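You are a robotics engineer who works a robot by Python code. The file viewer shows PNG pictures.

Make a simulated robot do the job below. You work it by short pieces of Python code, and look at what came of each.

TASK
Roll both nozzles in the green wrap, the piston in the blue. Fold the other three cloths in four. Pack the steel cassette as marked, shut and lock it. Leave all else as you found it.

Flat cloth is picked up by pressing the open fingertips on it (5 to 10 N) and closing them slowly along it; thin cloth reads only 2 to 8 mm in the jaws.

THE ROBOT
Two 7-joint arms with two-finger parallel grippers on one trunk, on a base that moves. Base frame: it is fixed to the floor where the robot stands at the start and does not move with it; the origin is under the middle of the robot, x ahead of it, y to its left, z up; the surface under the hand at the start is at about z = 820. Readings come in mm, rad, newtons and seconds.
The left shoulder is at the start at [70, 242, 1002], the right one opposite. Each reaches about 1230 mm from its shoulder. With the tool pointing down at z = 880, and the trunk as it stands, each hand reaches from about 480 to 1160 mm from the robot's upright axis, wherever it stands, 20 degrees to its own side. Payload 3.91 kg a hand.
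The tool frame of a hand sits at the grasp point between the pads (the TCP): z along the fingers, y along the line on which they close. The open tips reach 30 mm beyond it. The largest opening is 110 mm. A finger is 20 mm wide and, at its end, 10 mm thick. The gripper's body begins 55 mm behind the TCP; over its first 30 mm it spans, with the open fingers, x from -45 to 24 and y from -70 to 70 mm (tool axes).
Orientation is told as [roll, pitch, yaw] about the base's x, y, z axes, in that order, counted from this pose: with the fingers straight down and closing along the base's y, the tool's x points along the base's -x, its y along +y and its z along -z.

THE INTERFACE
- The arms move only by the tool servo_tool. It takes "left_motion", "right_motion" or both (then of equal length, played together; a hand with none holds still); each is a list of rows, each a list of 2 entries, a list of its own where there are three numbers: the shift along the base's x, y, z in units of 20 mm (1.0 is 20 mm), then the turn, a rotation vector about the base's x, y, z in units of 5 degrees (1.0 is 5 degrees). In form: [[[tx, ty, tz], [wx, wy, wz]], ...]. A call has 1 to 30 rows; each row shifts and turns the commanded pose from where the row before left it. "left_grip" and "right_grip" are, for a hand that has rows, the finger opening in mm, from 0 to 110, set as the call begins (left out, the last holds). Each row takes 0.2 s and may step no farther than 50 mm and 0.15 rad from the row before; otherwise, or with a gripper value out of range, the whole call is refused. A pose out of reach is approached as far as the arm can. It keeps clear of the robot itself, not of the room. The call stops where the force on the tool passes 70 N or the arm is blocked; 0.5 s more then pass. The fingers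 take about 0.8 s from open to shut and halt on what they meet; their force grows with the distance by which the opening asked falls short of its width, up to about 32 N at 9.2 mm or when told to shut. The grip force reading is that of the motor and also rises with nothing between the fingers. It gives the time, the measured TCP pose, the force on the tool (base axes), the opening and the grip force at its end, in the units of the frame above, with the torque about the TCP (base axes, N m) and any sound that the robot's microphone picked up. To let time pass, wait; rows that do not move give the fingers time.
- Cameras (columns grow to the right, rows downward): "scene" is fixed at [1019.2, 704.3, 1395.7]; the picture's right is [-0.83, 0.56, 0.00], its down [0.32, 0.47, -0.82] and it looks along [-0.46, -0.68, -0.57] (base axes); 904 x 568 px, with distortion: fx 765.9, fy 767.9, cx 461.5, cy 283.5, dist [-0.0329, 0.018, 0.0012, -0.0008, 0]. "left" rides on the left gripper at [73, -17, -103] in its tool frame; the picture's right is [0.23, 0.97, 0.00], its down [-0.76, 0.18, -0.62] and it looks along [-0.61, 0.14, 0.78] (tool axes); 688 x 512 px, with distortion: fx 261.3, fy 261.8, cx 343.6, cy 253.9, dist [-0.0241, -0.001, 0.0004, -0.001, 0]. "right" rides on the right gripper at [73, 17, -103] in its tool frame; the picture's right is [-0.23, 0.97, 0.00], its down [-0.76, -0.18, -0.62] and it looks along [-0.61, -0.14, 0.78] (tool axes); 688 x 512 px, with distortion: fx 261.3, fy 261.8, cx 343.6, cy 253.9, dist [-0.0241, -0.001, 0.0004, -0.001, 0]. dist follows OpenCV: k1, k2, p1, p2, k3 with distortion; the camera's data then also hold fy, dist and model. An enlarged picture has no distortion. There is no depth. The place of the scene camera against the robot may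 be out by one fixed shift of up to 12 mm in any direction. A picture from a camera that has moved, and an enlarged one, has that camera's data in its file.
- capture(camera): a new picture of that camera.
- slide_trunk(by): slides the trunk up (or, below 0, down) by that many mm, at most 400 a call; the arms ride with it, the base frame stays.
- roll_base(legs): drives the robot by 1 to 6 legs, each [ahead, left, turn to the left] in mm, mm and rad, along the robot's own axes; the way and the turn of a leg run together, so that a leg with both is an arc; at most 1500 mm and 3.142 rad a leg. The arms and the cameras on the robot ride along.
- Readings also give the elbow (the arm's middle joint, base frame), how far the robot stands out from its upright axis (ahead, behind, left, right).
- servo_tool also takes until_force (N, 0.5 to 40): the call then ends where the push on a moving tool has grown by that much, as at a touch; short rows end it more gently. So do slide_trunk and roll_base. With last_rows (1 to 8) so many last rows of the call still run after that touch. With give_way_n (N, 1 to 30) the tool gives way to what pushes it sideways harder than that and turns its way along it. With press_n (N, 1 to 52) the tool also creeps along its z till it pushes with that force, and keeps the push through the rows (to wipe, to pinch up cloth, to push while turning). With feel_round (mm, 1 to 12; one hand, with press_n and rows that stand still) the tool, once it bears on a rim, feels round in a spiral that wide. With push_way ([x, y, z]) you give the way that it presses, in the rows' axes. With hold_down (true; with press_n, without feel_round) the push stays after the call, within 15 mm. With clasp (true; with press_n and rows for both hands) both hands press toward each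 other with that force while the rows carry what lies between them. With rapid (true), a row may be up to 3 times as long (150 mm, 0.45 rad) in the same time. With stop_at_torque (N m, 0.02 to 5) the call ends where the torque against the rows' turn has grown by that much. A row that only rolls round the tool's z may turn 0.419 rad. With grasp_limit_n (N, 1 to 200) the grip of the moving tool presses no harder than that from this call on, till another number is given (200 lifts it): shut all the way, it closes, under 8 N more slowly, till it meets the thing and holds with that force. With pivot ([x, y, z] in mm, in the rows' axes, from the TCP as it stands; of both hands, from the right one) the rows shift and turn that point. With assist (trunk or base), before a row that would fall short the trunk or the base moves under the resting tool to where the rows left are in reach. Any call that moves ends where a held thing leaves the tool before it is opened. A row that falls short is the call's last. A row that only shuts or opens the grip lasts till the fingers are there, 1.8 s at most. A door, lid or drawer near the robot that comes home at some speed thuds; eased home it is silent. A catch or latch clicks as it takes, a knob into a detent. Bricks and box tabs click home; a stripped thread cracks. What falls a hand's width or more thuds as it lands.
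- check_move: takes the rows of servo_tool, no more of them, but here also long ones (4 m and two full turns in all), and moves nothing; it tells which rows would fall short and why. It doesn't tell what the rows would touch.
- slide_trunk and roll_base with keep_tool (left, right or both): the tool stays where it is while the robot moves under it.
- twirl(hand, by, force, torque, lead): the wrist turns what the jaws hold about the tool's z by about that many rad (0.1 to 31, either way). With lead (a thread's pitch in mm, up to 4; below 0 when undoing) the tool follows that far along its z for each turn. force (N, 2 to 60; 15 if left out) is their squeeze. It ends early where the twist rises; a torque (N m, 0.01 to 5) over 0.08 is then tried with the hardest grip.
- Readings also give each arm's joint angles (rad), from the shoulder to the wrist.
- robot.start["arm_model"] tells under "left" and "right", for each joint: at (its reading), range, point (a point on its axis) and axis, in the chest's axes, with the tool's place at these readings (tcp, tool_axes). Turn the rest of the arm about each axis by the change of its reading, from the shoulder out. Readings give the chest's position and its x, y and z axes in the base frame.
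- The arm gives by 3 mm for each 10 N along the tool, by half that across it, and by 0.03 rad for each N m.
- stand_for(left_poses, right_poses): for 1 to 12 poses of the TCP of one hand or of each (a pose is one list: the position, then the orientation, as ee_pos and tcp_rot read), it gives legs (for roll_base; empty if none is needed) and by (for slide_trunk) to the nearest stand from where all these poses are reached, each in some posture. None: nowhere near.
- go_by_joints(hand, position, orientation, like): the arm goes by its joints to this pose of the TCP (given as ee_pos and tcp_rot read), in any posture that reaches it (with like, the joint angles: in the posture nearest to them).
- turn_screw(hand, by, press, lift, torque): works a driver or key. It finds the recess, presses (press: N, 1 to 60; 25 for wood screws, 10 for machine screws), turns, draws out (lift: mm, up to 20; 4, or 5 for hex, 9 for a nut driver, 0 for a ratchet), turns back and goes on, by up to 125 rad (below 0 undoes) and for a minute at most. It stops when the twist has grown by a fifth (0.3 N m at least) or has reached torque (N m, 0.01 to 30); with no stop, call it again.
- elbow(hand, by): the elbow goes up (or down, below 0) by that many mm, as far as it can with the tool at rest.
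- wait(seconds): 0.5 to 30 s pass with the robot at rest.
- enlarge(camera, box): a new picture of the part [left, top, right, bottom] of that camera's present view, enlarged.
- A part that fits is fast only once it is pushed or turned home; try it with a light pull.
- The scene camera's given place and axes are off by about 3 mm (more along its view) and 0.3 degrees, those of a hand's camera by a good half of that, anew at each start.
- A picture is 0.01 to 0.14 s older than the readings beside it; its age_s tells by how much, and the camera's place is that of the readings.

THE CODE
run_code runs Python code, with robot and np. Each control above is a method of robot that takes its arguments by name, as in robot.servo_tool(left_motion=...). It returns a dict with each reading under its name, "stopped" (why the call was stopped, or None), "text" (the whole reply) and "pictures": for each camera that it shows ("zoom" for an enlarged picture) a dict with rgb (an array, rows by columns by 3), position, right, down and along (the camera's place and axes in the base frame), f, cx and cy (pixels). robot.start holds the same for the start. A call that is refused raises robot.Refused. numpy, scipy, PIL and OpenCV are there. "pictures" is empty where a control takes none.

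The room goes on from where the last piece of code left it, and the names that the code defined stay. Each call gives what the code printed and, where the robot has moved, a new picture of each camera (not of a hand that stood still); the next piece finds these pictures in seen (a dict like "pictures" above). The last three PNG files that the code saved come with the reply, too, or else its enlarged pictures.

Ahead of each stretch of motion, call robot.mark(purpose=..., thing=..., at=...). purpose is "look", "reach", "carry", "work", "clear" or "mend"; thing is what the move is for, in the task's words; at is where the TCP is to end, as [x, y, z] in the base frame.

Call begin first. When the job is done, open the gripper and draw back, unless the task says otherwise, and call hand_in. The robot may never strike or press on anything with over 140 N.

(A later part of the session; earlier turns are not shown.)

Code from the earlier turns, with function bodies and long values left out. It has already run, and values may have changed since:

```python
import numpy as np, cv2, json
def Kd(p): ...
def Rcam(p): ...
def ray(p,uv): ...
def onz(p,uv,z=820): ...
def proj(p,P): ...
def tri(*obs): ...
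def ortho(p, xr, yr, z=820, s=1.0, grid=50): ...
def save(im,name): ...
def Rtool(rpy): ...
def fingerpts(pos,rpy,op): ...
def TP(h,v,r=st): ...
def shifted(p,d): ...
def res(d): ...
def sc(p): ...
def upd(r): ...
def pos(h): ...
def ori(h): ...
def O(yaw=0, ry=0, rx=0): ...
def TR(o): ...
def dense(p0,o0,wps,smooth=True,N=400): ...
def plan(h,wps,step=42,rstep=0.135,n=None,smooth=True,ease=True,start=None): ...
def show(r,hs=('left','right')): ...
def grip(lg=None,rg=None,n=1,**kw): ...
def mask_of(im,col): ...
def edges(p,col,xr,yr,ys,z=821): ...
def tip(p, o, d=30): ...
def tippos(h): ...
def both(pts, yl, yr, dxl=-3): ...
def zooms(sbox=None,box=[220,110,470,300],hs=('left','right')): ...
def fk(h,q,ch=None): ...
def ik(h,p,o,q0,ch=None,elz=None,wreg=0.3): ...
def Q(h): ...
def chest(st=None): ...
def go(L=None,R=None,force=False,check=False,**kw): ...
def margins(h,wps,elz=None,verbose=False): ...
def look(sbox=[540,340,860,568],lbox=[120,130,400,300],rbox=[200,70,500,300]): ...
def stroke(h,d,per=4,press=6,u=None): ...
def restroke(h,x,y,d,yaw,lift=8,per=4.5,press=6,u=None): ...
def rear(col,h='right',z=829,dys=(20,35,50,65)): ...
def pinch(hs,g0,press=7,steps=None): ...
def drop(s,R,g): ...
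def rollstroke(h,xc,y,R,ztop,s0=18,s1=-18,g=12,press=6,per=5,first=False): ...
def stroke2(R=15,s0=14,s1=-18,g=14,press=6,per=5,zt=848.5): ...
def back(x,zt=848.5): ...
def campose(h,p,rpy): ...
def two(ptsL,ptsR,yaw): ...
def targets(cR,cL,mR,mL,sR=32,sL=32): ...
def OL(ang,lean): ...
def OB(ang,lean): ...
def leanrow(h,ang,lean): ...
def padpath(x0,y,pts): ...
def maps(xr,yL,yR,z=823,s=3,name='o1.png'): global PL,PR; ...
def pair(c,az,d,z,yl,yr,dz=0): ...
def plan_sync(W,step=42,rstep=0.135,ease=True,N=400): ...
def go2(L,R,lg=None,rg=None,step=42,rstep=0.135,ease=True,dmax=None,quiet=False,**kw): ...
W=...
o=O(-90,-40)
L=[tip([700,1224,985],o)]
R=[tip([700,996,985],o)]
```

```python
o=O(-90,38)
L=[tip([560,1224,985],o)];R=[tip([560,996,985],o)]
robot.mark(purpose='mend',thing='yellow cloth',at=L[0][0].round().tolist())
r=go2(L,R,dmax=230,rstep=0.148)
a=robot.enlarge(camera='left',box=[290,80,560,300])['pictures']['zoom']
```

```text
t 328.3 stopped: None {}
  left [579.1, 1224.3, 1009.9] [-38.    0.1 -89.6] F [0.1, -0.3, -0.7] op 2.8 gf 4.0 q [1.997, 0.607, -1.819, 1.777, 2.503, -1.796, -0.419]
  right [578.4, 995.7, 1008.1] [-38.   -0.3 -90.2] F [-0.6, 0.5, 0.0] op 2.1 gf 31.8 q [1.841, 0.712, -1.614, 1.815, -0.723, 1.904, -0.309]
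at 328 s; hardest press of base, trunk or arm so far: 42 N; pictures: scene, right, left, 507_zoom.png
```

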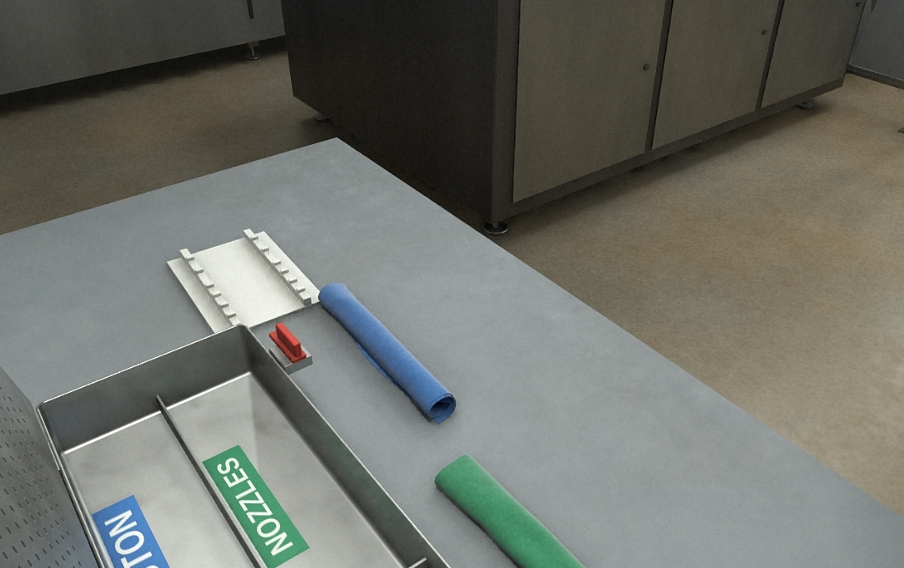

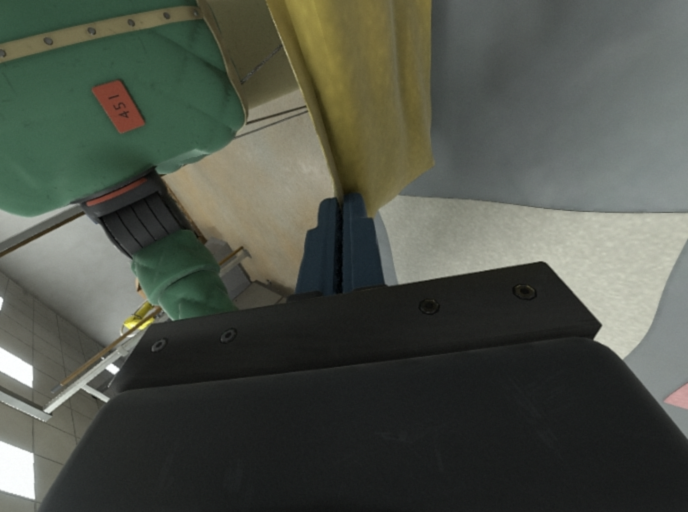

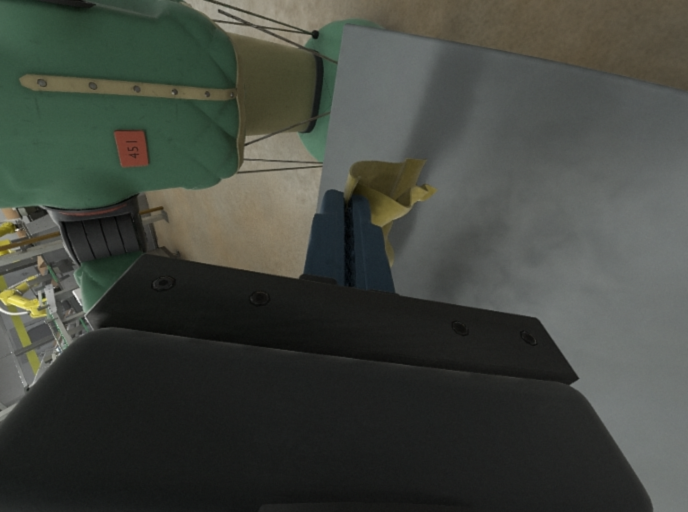

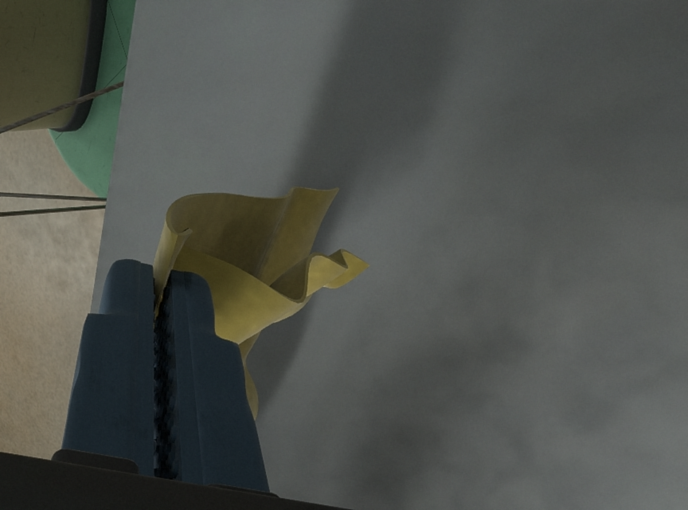

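```python
P3=robot.capture(camera='left')['pictures']['left']
print({k:v for k,v in P3.items() if k!='rgb'})
def camat(P,h,tcp,o):
    R0=TR(ori(h));R1=TR(o);M=R1@R0.T
    Q=dict(P);Q['position']=np.array(tcp)+M@(np.array(P['position'])-pos(h))
    for k in('right','down','along'):Q[k]=M@np.array(P[k])
    return Q
t3=tippos('left')
P1=camat(P3,'left',t3+[0,0,30],O(-90))
for n,u1,u3 in [('A',(386.5,203.6),(410,207)),('B',(375.7,171.2),(415,187)),('C',(368.2,161.8),(428,183)),('D',(376,164.6),(437,191)),('rear',(348.2,127),(426,160))]:
    print(n,tri((P1,u1),(P3,u3)),t3)
a=robot.enlarge(camera='left',box=[335,140,455,270])['pictures']['zoom']
b=robot.enlarge(camera='right',box=[250,0,500,250])['pictures']['zoom']
```

```text
{'position': array([ 629.6, 1297.1, 1101.5]), 'right': array([ 0.767 ,  0.2341, -0.5974]), 'down': array([ 0.5282, -0.7591,  0.3806]), 'along': array([-0.3645, -0.6074, -0.7058]), 'f': 261.3, 'cx': 343.6, 'cy': 253.9, 'fy': 261.8, 'dist': array([-0.0241, -0.001 ,  0.0004, -0.001 ,  0.    ]), 'model': 'radial', 'age_s': 0.042}
A (array([ 590.06415508, 1230.80813626,  965.67333747]), [5.4872736841759275, 5.487273684176223]) [ 560.63558307 1224.22179788  986.25556743]
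B (array([ 581.8583571 , 1237.85026891,  942.37688524]), [1.8507912097782508, 1.8507912097781645]) [ 560.63558307 1224.22179788  986.25556743]
C (array([ 580.33581379, 1233.35498548,  911.21453079]), [2.083315416542372, 2.0833154165424284]) [ 560.63558307 1224.22179788  986.25556743]
D (array([ 587.98873085, 1230.43083572,  906.89503755]), [1.2996215459927565, 1.2996215459925087]) [ 560.63558307 1224.22179788  986.25556743]
rear (array([ 561.46354449, 1242.84008315,  875.88691688]), [2.2287917759794604, 2.2287917759796034]) [ 560.63558307 1224.22179788  986.25556743]
at 330 s; hardest press of base, trunk or arm so far: 42 N; pictures: 510_zoom.png, 511_zoom.png
```

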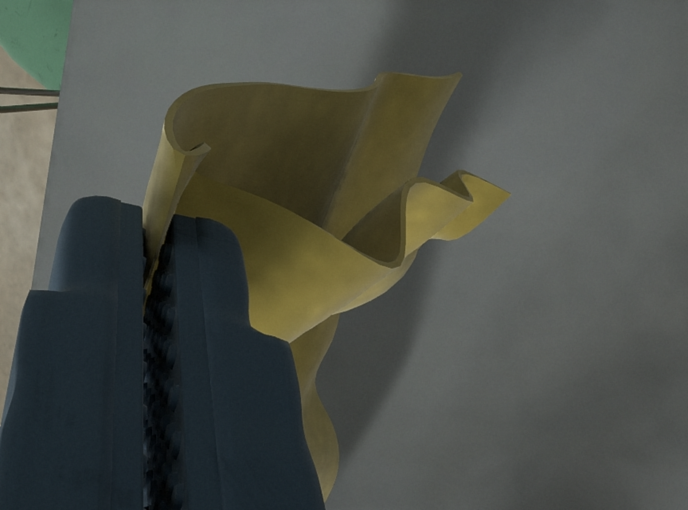

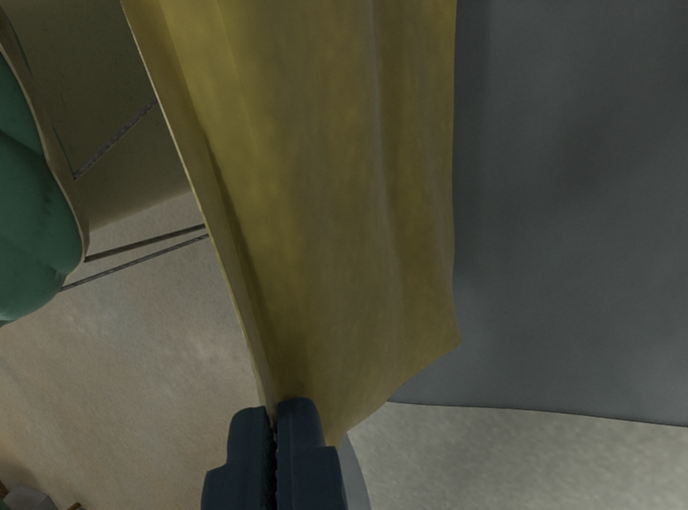

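```python
path=[(700,975,0),(712,935,-12),(690,918,-20),(650,885,-32),(605,850,-44),(570,831,-48)]
L=[tip([x,1224,z],O(-90,a)) for x,z,a in path];R=[tip([x,996,z],O(-90,a)) for x,z,a in path]
go(L=L,R=R,check=True)
robot.mark(purpose='work',thing='yellow cloth',at=L[-1][0].round().tolist())
r=go2(L,R,dmax=230,step=26)
maps((500,800),(1040,1320),(900,1180),z=823,s=2.4)
```

```text
CHECK every row is in reach {'left': ((0.05, 4), 0.0, 1123), 'right': ((0.02, 4), 0.0, 1118)}
every row is in reach {'left': ((0.05, 4), 0.0, 1123), 'right': ((0.02, 4), 0.0, 1118)}
Traceback (most recent call last):
  File "code94", line 5, in <module>
    r=go2(L,R,dmax=230,step=26)
  File "code78", line 33, in go2
    print(c['text'],M);raise RuntimeError('gate')
                       ^^^^^^^^^^^^^^^^^^^^^^^^^^
RuntimeError: gate
at 330 s; hardest press of base, trunk or arm so far: 42 N; pictures: scene
```

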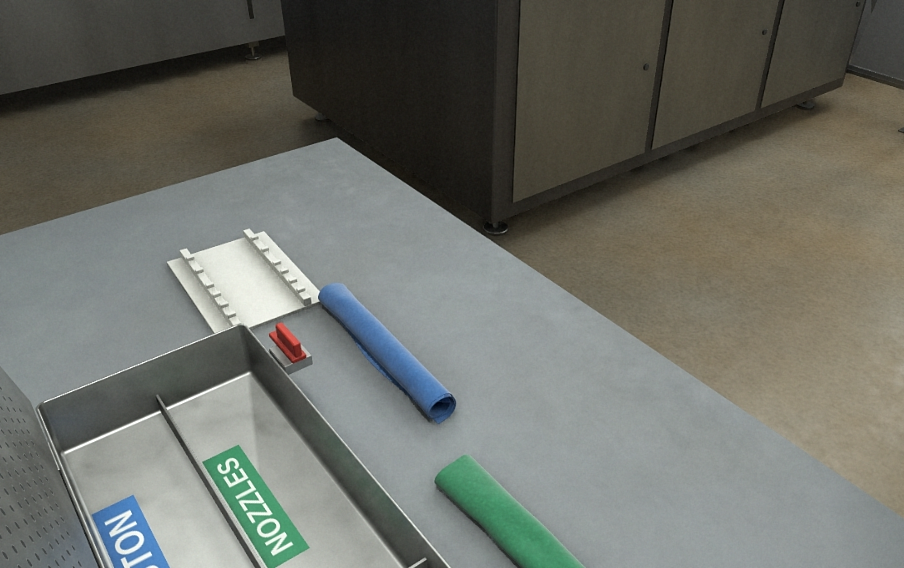

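```python
path=[(735,975,0),(748,935,-12),(726,918,-20),(686,885,-32),(641,850,-42),(606,831,-45)]
L=[tip([x,1238,z],O(-90,a)) for x,z,a in path];R=[tip([x,1010,z],O(-90,a)) for x,z,a in path]
ex=lambda y:[tip([585,y,850],O(-90,-45))]
go(L=L+ex(1238),R=R+ex(1010),check=True)
robot.mark(purpose='work',thing='yellow cloth',at=L[-1][0].round().tolist())
r=go2(L,R,dmax=230,step=26)
maps((520,820),(1040,1320),(900,1180),z=823,s=2.4)
```

```text
CHECK every row is in reach {'left': ((0.09, 4), 0.0, 1123), 'right': ((0.07, 4), 0.0, 1118)}
t 333.7 stopped: None {}
  left [584.9, 1237.6, 851.6] [ 44.7   0.3 -90.2] F [-0.4, -0.1, -0.1] op 2.8 gf 3.9 q [1.979, 0.726, -2.037, 2.379, 0.833, -1.316, 0.229]
  right [584.0, 1009.7, 852.6] [ 45.    0.1 -89.9] F [-0.2, 1.4, 1.0] op 2.1 gf 31.8 q [1.808, 0.817, -1.854, 2.402, -2.344, 1.44, 0.143]
at 334 s; hardest press of base, trunk or arm so far: 42 N; pictures: scene, right, left, o1.png
```

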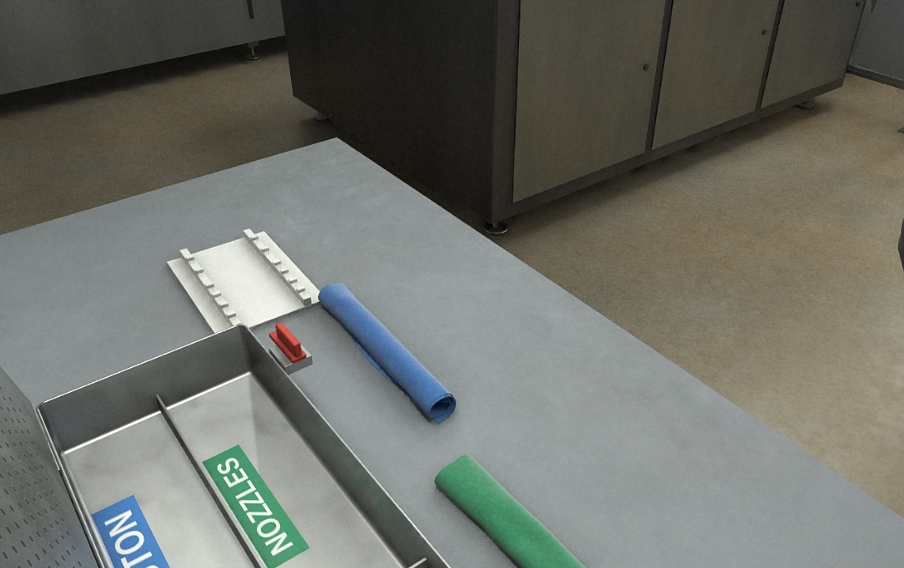

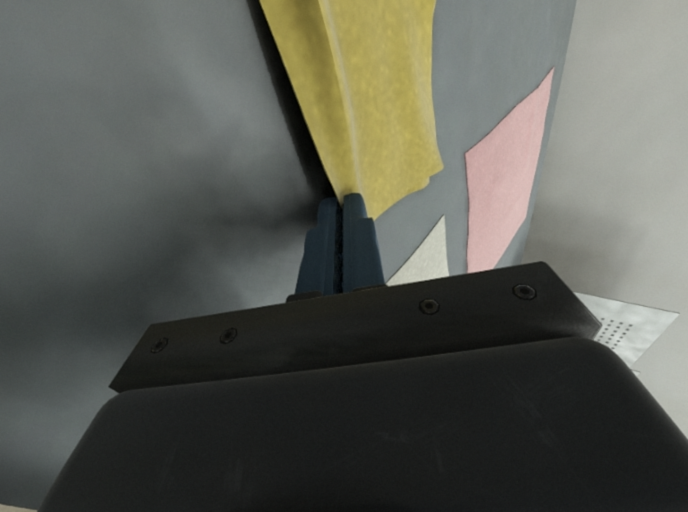

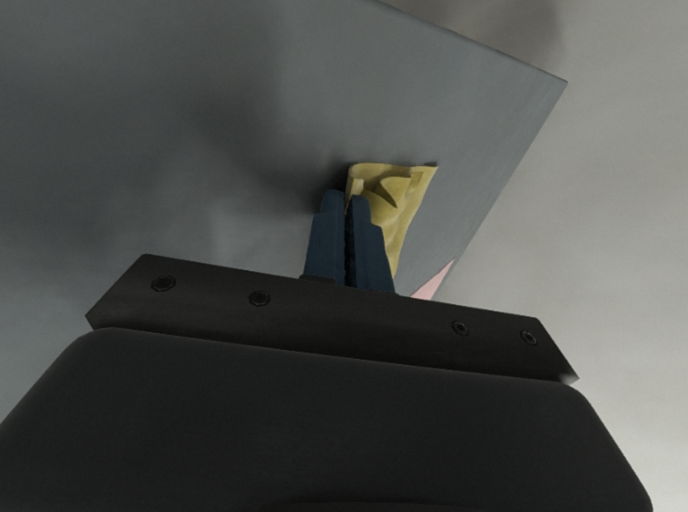

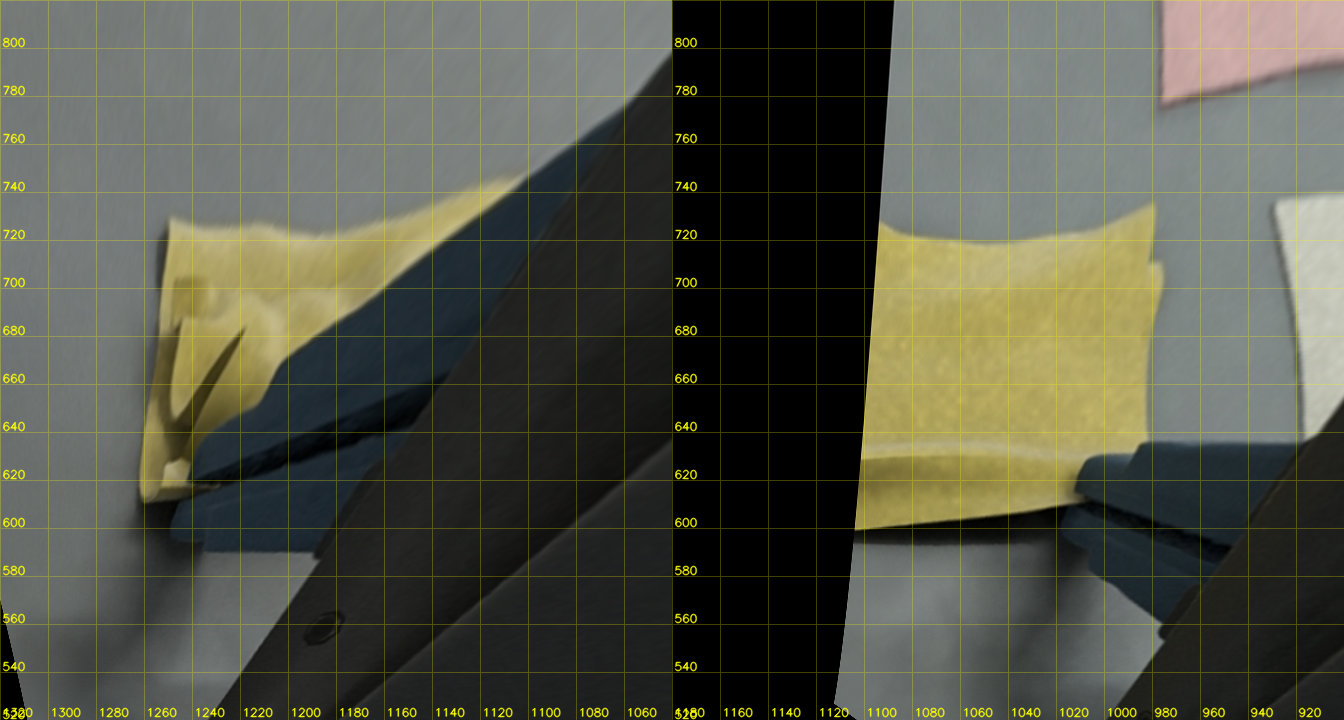

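```python
a=robot.enlarge(camera='left',box=[335,140,455,270])['pictures']['zoom']
b=robot.enlarge(camera='right',box=[250,0,500,250])['pictures']['zoom']
```

```text
at 334 s; hardest press of base, trunk or arm so far: 42 N; pictures: 521_zoom.png, 522_zoom.png
```

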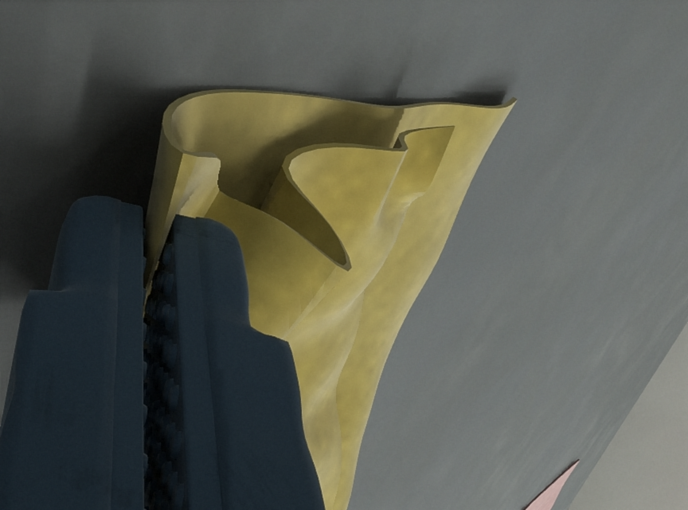

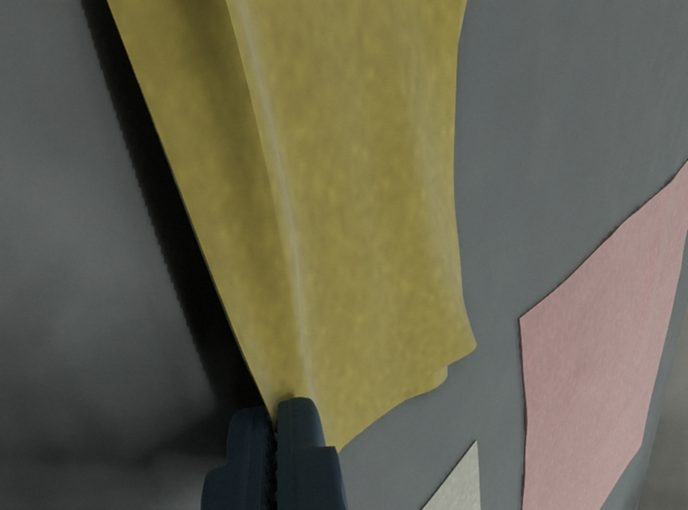

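```python
pl=lambda y:[tip([603,y,836],O(-90,-45)),tip([584,y,853],O(-90,-42))]
L=pl(1238);R=pl(1010)
robot.mark(purpose='clear',thing='yellow cloth',at=L[-1][0].round().tolist())
r=go2(L,R,lg=15,rg=15,step=8,quiet=True)
L=[tip([592,1236,880],O(-90,-25)),tip([645,1228,885],O(-90))];R=[tip([590,1005,885],O(-90,-25)),tip([650,990,950],O(-90))]
robot.mark(purpose='mend',thing='yellow cloth',at=L[-1][0].round().tolist())
r=go2(L,R,lg=60,rg=50)
maps((520,820),(1060,1320),(900,1180),z=823,s=2.4)
a=robot.enlarge(camera='left',box=[260,70,460,260])['pictures']['zoom'];save(a['rgb'],'o2.png')
```

```text
t 338.4 stopped: None {}
  left [644.7, 1227.9, 915.4] [ -0.3   0.  -90.1] F [-0.2, 0.2, -0.2] op 59.5 gf 0.1 q [2.007, 0.646, -1.899, 1.927, 1.874, -1.403, -0.394]
  right [651.0, 990.0, 978.7] [  0.3   0.2 -89.9] F [-0.5, -0.3, 0.2] op 50.1 gf 0.0 q [1.93, 0.757, -1.684, 1.92, -1.293, 1.6, -0.4]
at 338 s; hardest press of base, trunk or arm so far: 42 N; pictures: scene, right, left, o1.png, o2.png
```

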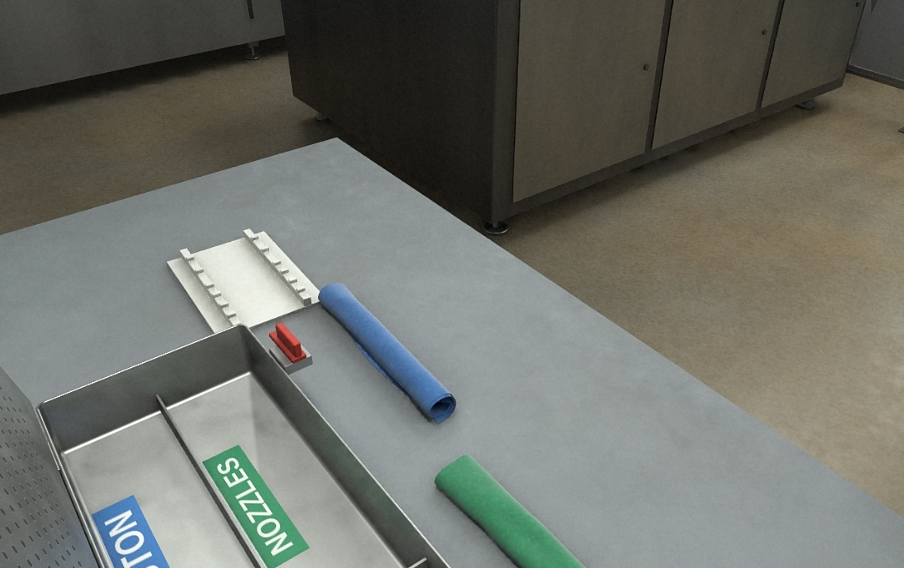

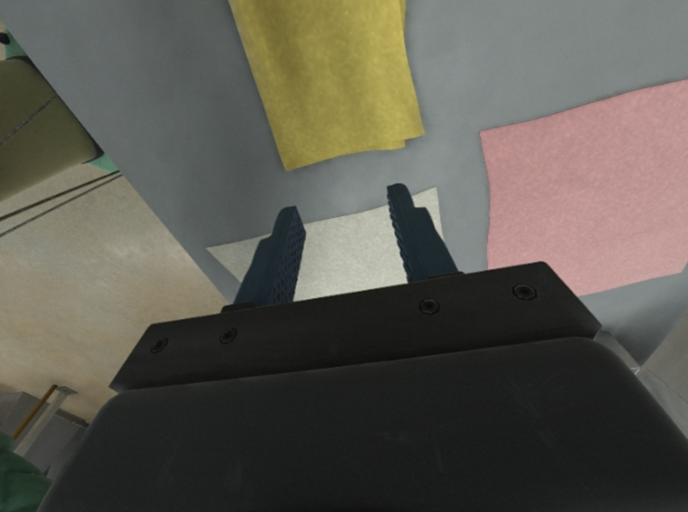

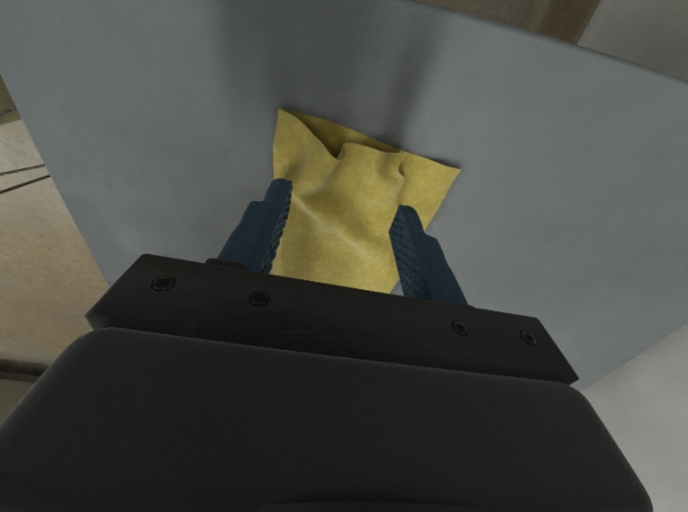

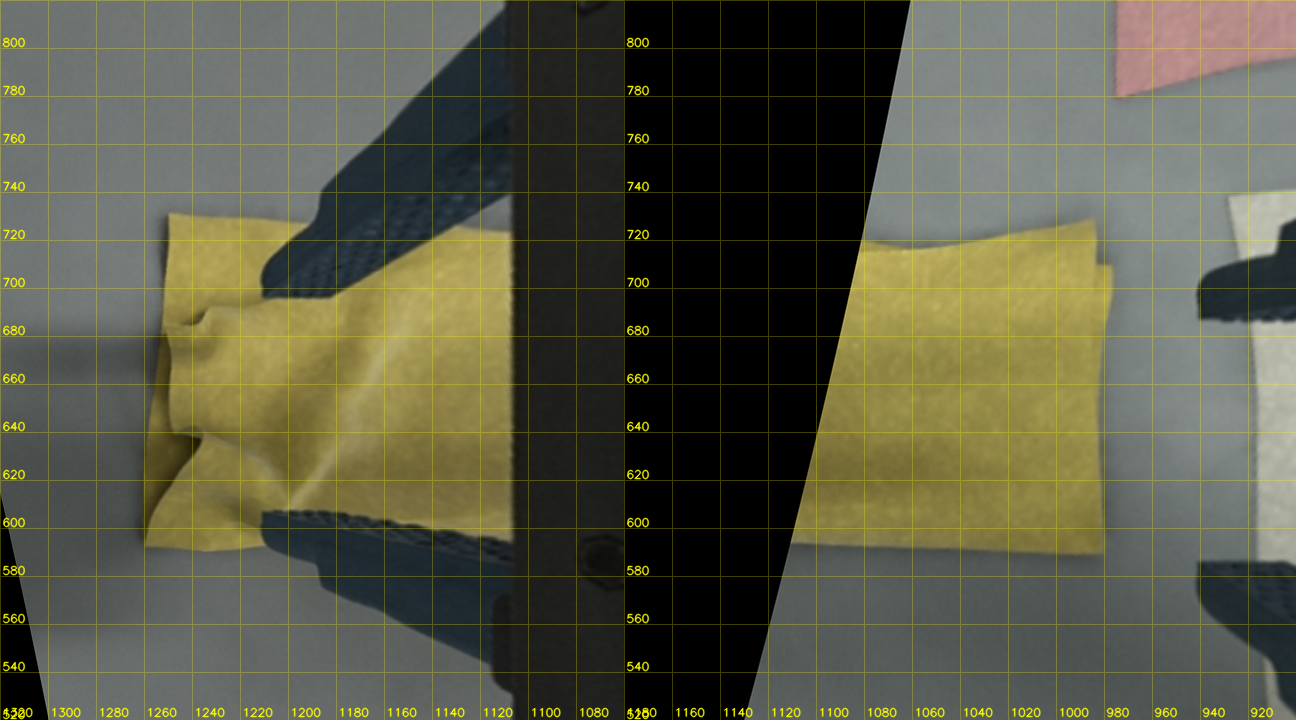

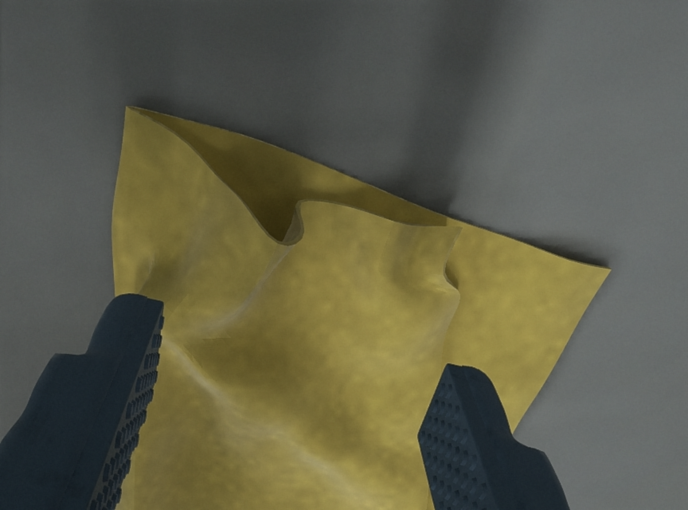

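```python
robot.mark(purpose='mend',thing='yellow cloth',at=[659,1234,853])
go(L=[([637,1234,880],O(-90)),([637,1234,855.5],O(-90))],lg=54,quiet=True)
grip(lg=54,n=3,press_n=4)
for g in (65,76,87,98):
    r=upd(robot.servo_tool(left_motion=[[[5.5/20,0,0],[0,0,0]]],left_grip=g,press_n=4))
show(r,['left'])
maps((520,820),(1060,1320),(900,1180),z=823,s=2.4)
a=robot.enlarge(camera='left',box=[200,90,520,300])['pictures']['zoom'];save(a['rgb'],'o2.png')
```

```text
t 340.3 stopped: None {}
  left [637.7, 1234.0, 853.2] [ -0.3   0.  -90.1] F [-0.1, 0.1, 3.9] op 53.5 gf 0.2 q [1.95, 0.656, -1.944, 1.963, 1.796, -1.337, -0.368]
t 343.6 stopped: None {}
  left [658.7, 1233.5, 852.7] [  0.3   0.3 -90. ] F [-1.2, 0.6, 3.6] op 97.7 gf 0.1 q [1.939, 0.641, -1.939, 1.916, 1.787, -1.342, -0.391]
at 344 s; hardest press of base, trunk or arm so far: 42 N; pictures: scene, left, o1.png, o2.png
```

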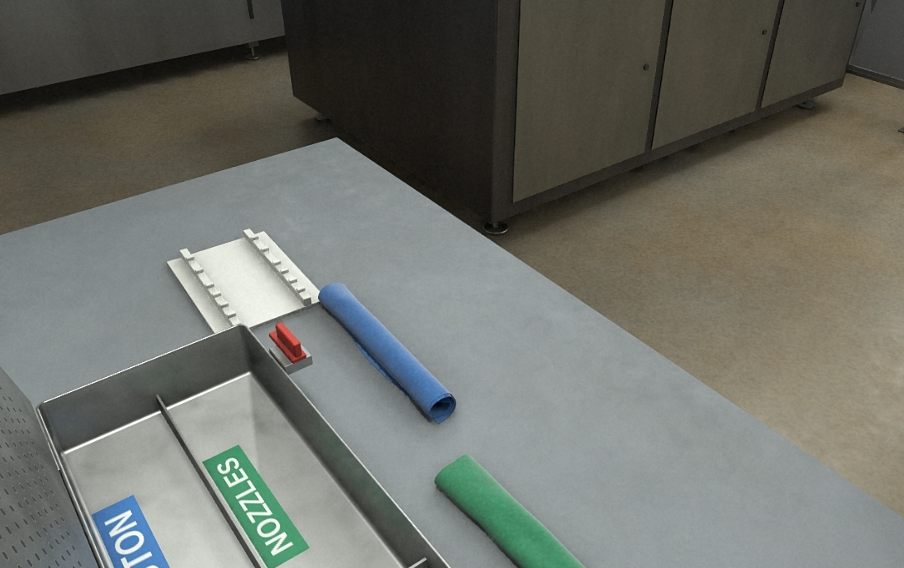

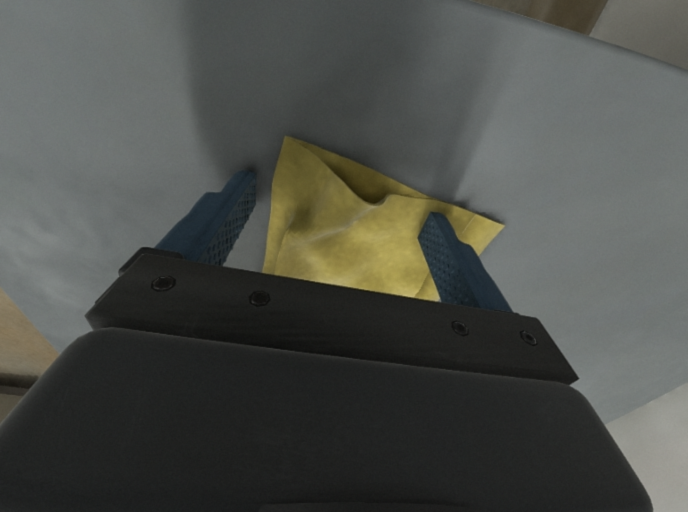

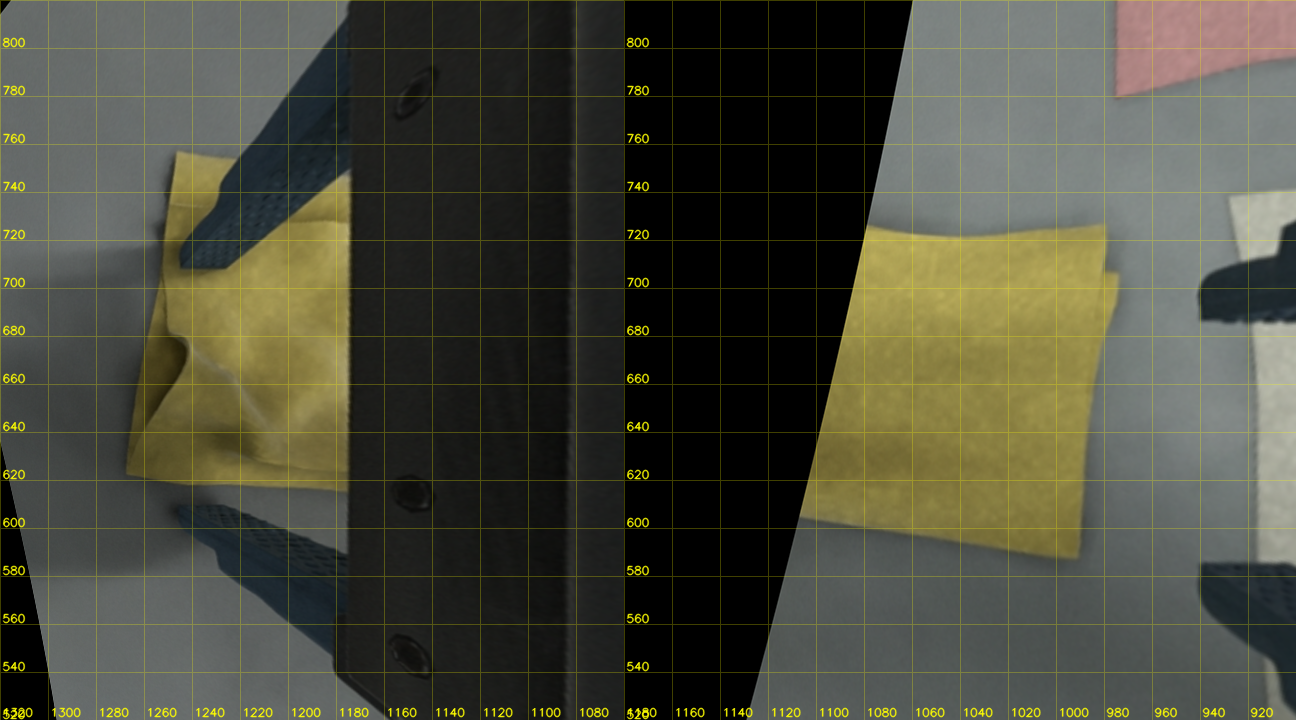

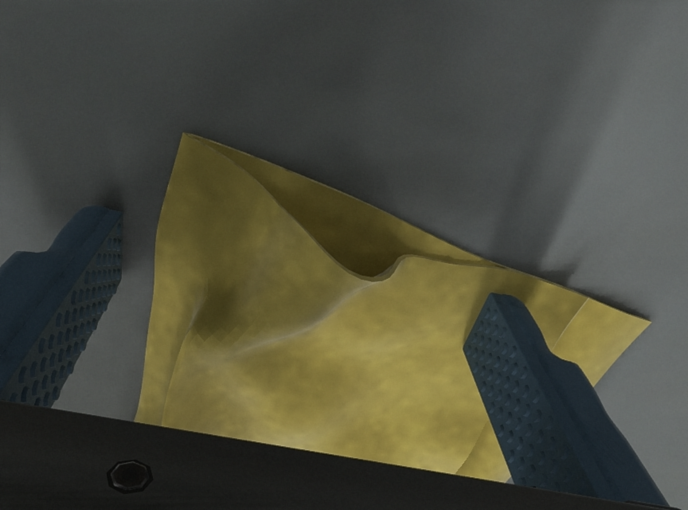

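```python
o=O(-92,-0.4)
robot.mark(purpose='mend',thing='yellow cloth',at=[682,1238,853])
go(L=[([660,1235,876],o)],quiet=True)
go(L=[([672,1238,880],o),([674,1238,855.5],o)],lg=64,quiet=True,step=20)
grip(lg=64,n=4,press_n=8)
for g in (72,80,88):
    r=upd(robot.servo_tool(left_motion=[[[4/20,0,0],[0,0,0]]],left_grip=g,press_n=8))
show(r,['left'])
a=robot.enlarge(camera='left',box=[200,90,520,300])['pictures']['zoom'];save(a['rgb'],'o2.png')
```

```text
t 346.2 stopped: None {}
  left [674.8, 1238.5, 853.0] [  0.1   0.  -91.9] F [-1.6, 0.8, 8.6] op 63.8 gf 0.0 q [1.929, 0.639, -1.934, 1.878, 1.796, -1.347, -0.461]
t 348.6 stopped: None {}
  left [686.0, 1238.8, 853.0] [  0.   -0.2 -91.9] F [-2.6, -0.3, 9.2] op 87.8 gf 0.1 q [1.92, 0.632, -1.929, 1.848, 1.798, -1.353, -0.48]
at 349 s; hardest press of base, trunk or arm so far: 42 N; pictures: scene, left, o2.png
```

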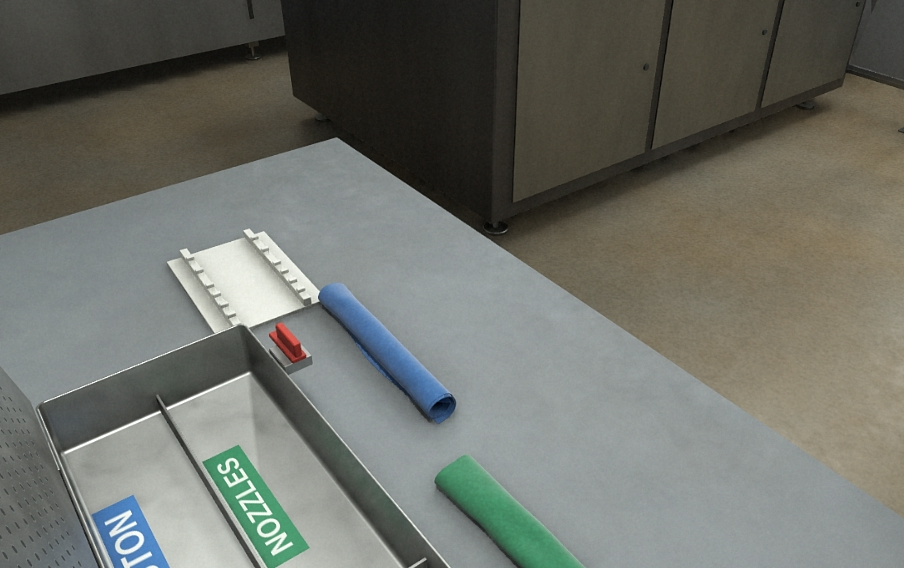

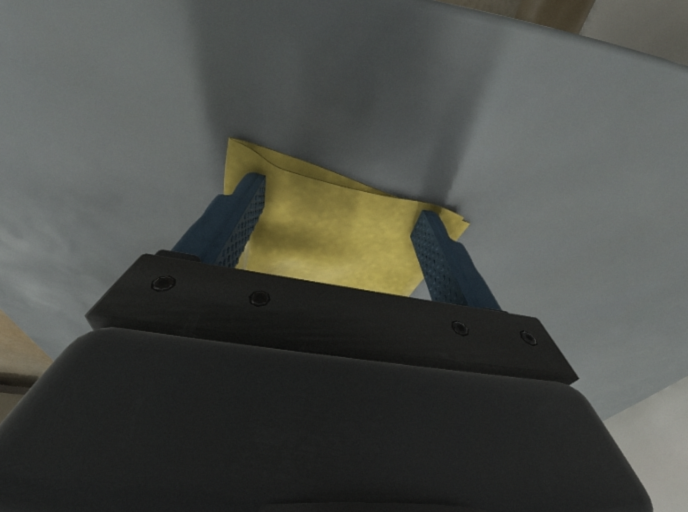

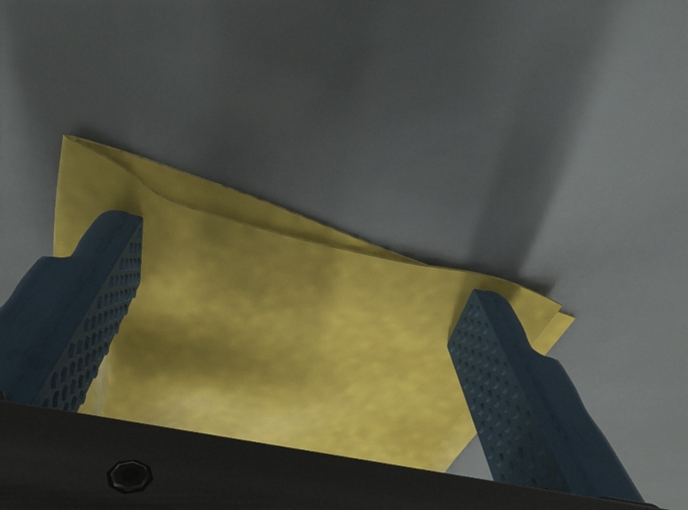

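```python
robot.mark(purpose='reach',thing='yellow cloth',at=[672,1122,940])
L=[([686,1238,885],O(-92)),([680,1190,935],O(-55)),([672,1122,940],O(-6))]
R=[([650,970,980],O(-90)),([645,910,985],O(-90)),([640,850,985],O(-90))]
r=go2(L,R,lg=54)
maps((540,820),(950,1310),(700,1060),z=823,s=2)
```

```text
t 352.2 stopped: None {}
  left [672.9, 1121.1, 936.3] [ 0.6  0.2 -6.3] F [-0.2, 0.3, -0.6] op 53.8 gf 0.0 q [2.105, 0.408, -1.997, 1.775, 2.014, -1.311, 1.073]
  right [639.1, 848.7, 985.0] [  0.1   0.2 -90.4] F [-0.6, -0.3, -0.2] op 50.1 gf 0.1 q [1.955, 0.99, -1.696, 1.962, -1.311, 1.665, -0.572]
at 352 s; hardest press of base, trunk or arm so far: 42 N; pictures: scene, right, left, o1.png
```

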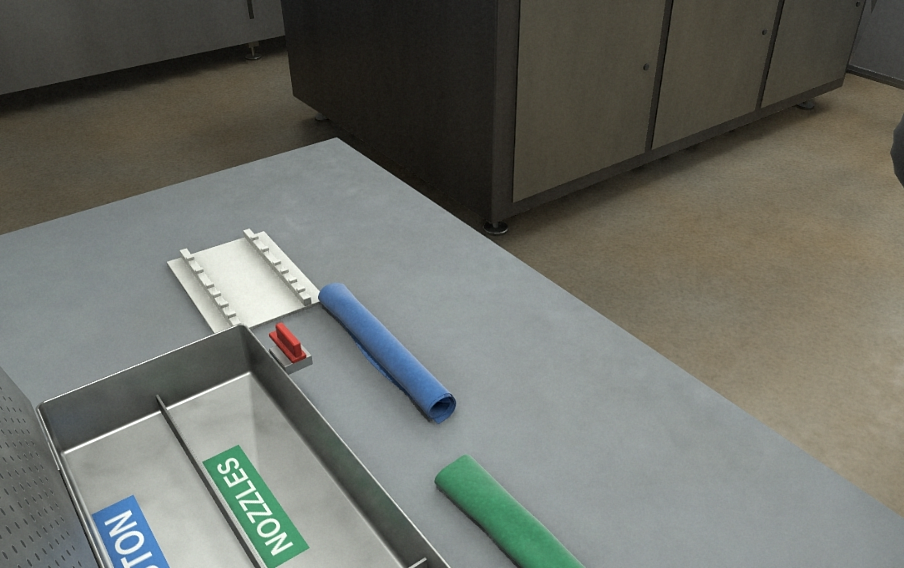

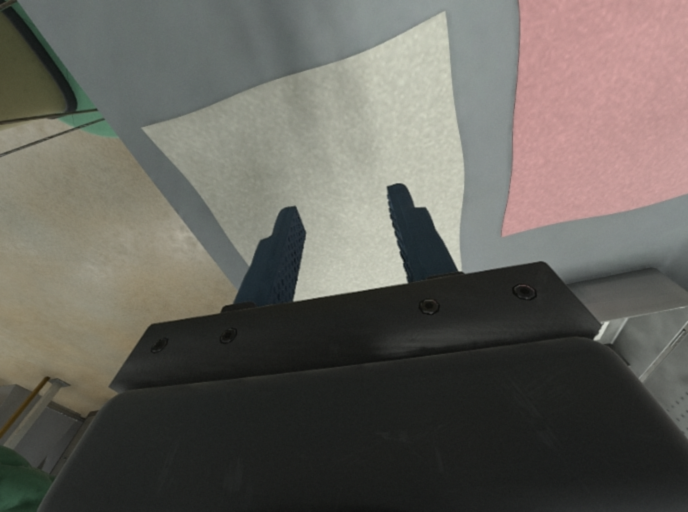

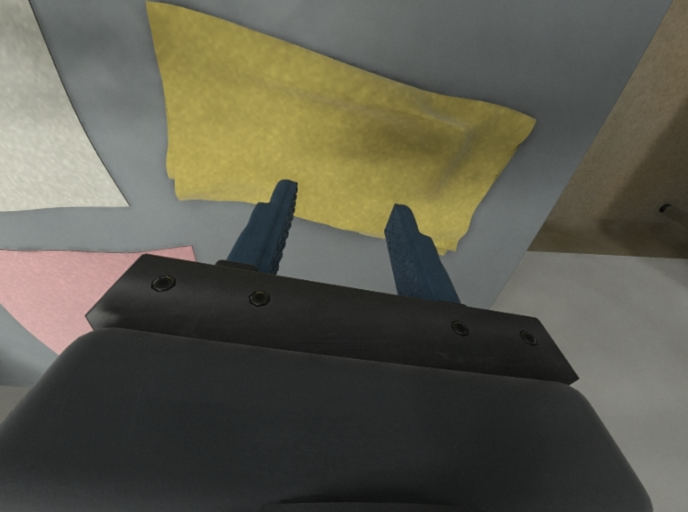

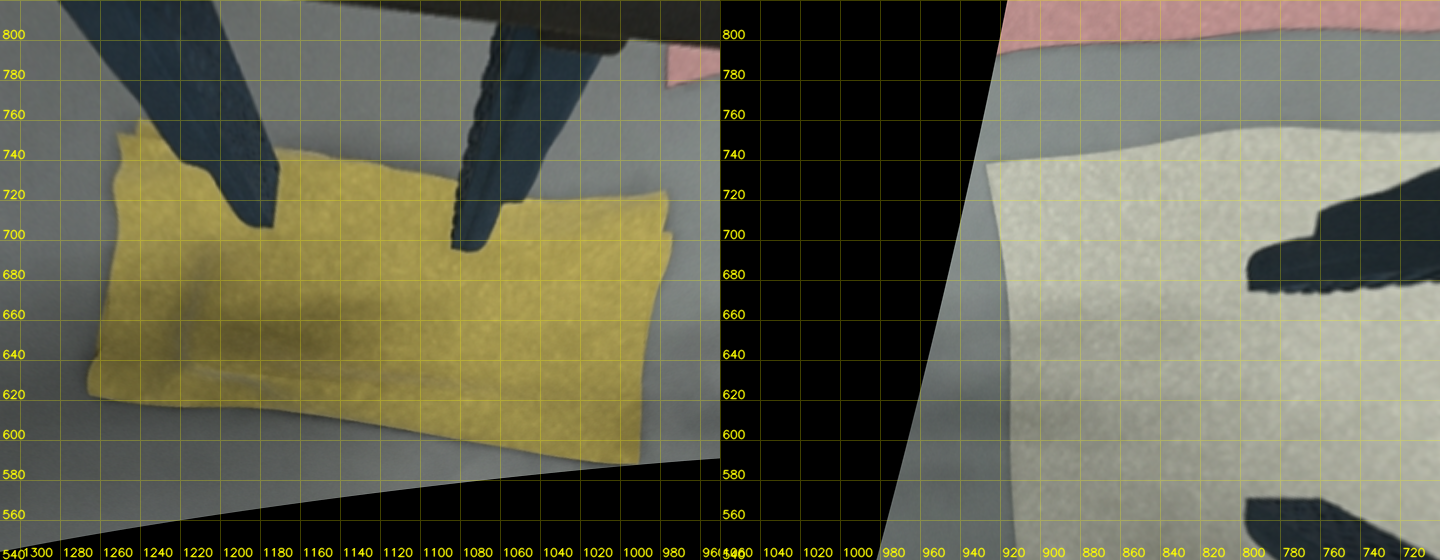

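```python
oY=O(-7.3)
robot.mark(purpose='reach',thing='yellow cloth',at=[671,1119,853])
go(L=[([671,1119,856],oY)],lg=54,quiet=True)
robot.mark(purpose='work',thing='yellow cloth',at=[671,1119,853])
r=pinch(('left',),54,press=9,steps=[45,36,27,18,11])
a=robot.enlarge(camera='left',box=[150,60,550,330])['pictures']['zoom'];save(a['rgb'],'o2.png')
```

```text
t 354.1 stopped: None {}
  left [670.6, 1119.2, 852.5] [-0.2 -0.2 -6.8] F [0.2, 0.6, 10.6] op 53.8 gf 0.1 q [2.023, 0.398, -2.047, 1.808, 1.92, -1.204, 1.11]
t 358.6 stopped: None {}
  left [671.3, 1118.9, 852.7] [-0.2 -0.1 -7. ] F [0.1, 1.0, 9.3] op 3.4 gf 10.2 q [2.019, 0.4, -2.042, 1.805, 1.92, -1.21, 1.105]
at 359 s; hardest press of base, trunk or arm so far: 42 N; pictures: scene, left, o2.png
```

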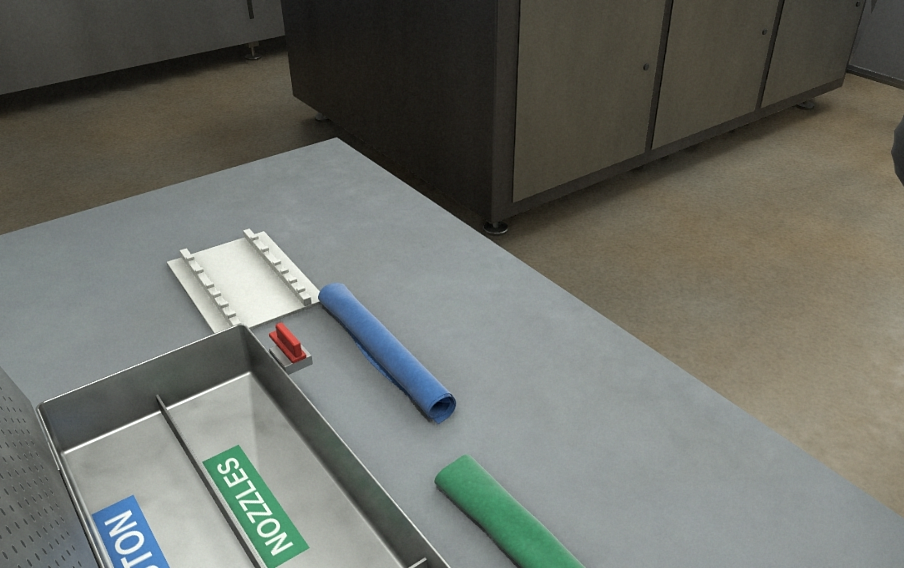

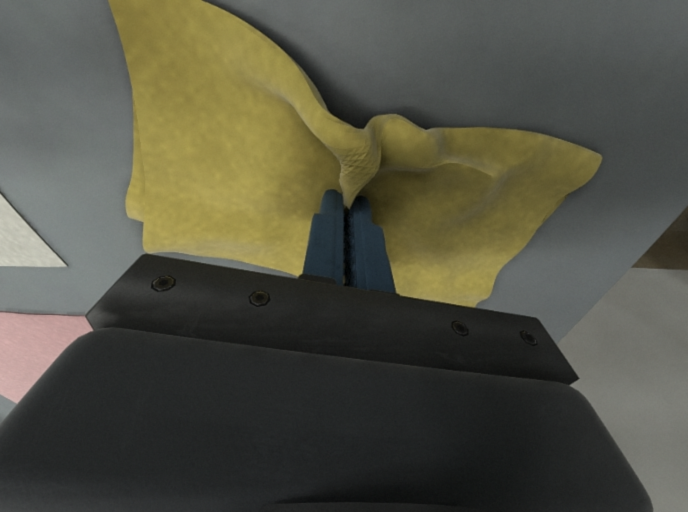

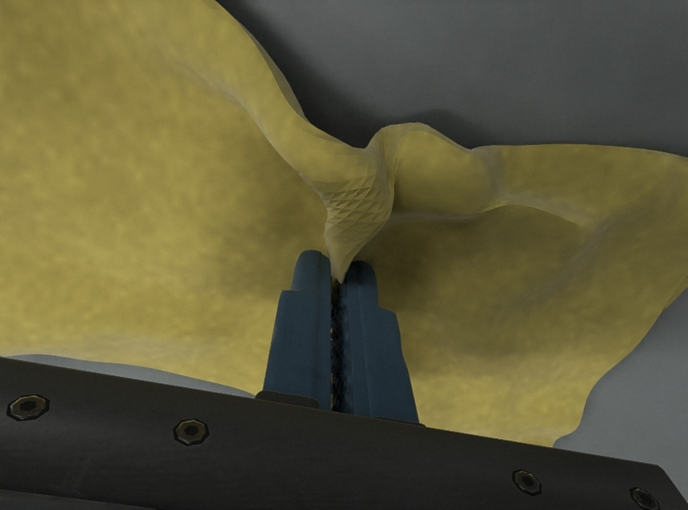

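```python
PL=robot.capture(camera='left')['pictures']['left']
save(ortho(PL,(560,800),(950,1310),z=823,s=3,grid=20),'o1.png')
a=robot.enlarge(camera='left',box=[90,0,290,270])['pictures']['zoom'];b=robot.enlarge(camera='left',box=[440,110,640,320])['pictures']['zoom']
save(np.hstack([a['rgb'],b['rgb']]),'o2.png')
```

```text
at 359 s; hardest press of base, trunk or arm so far: 42 N; pictures: o1.png, o2.png
```

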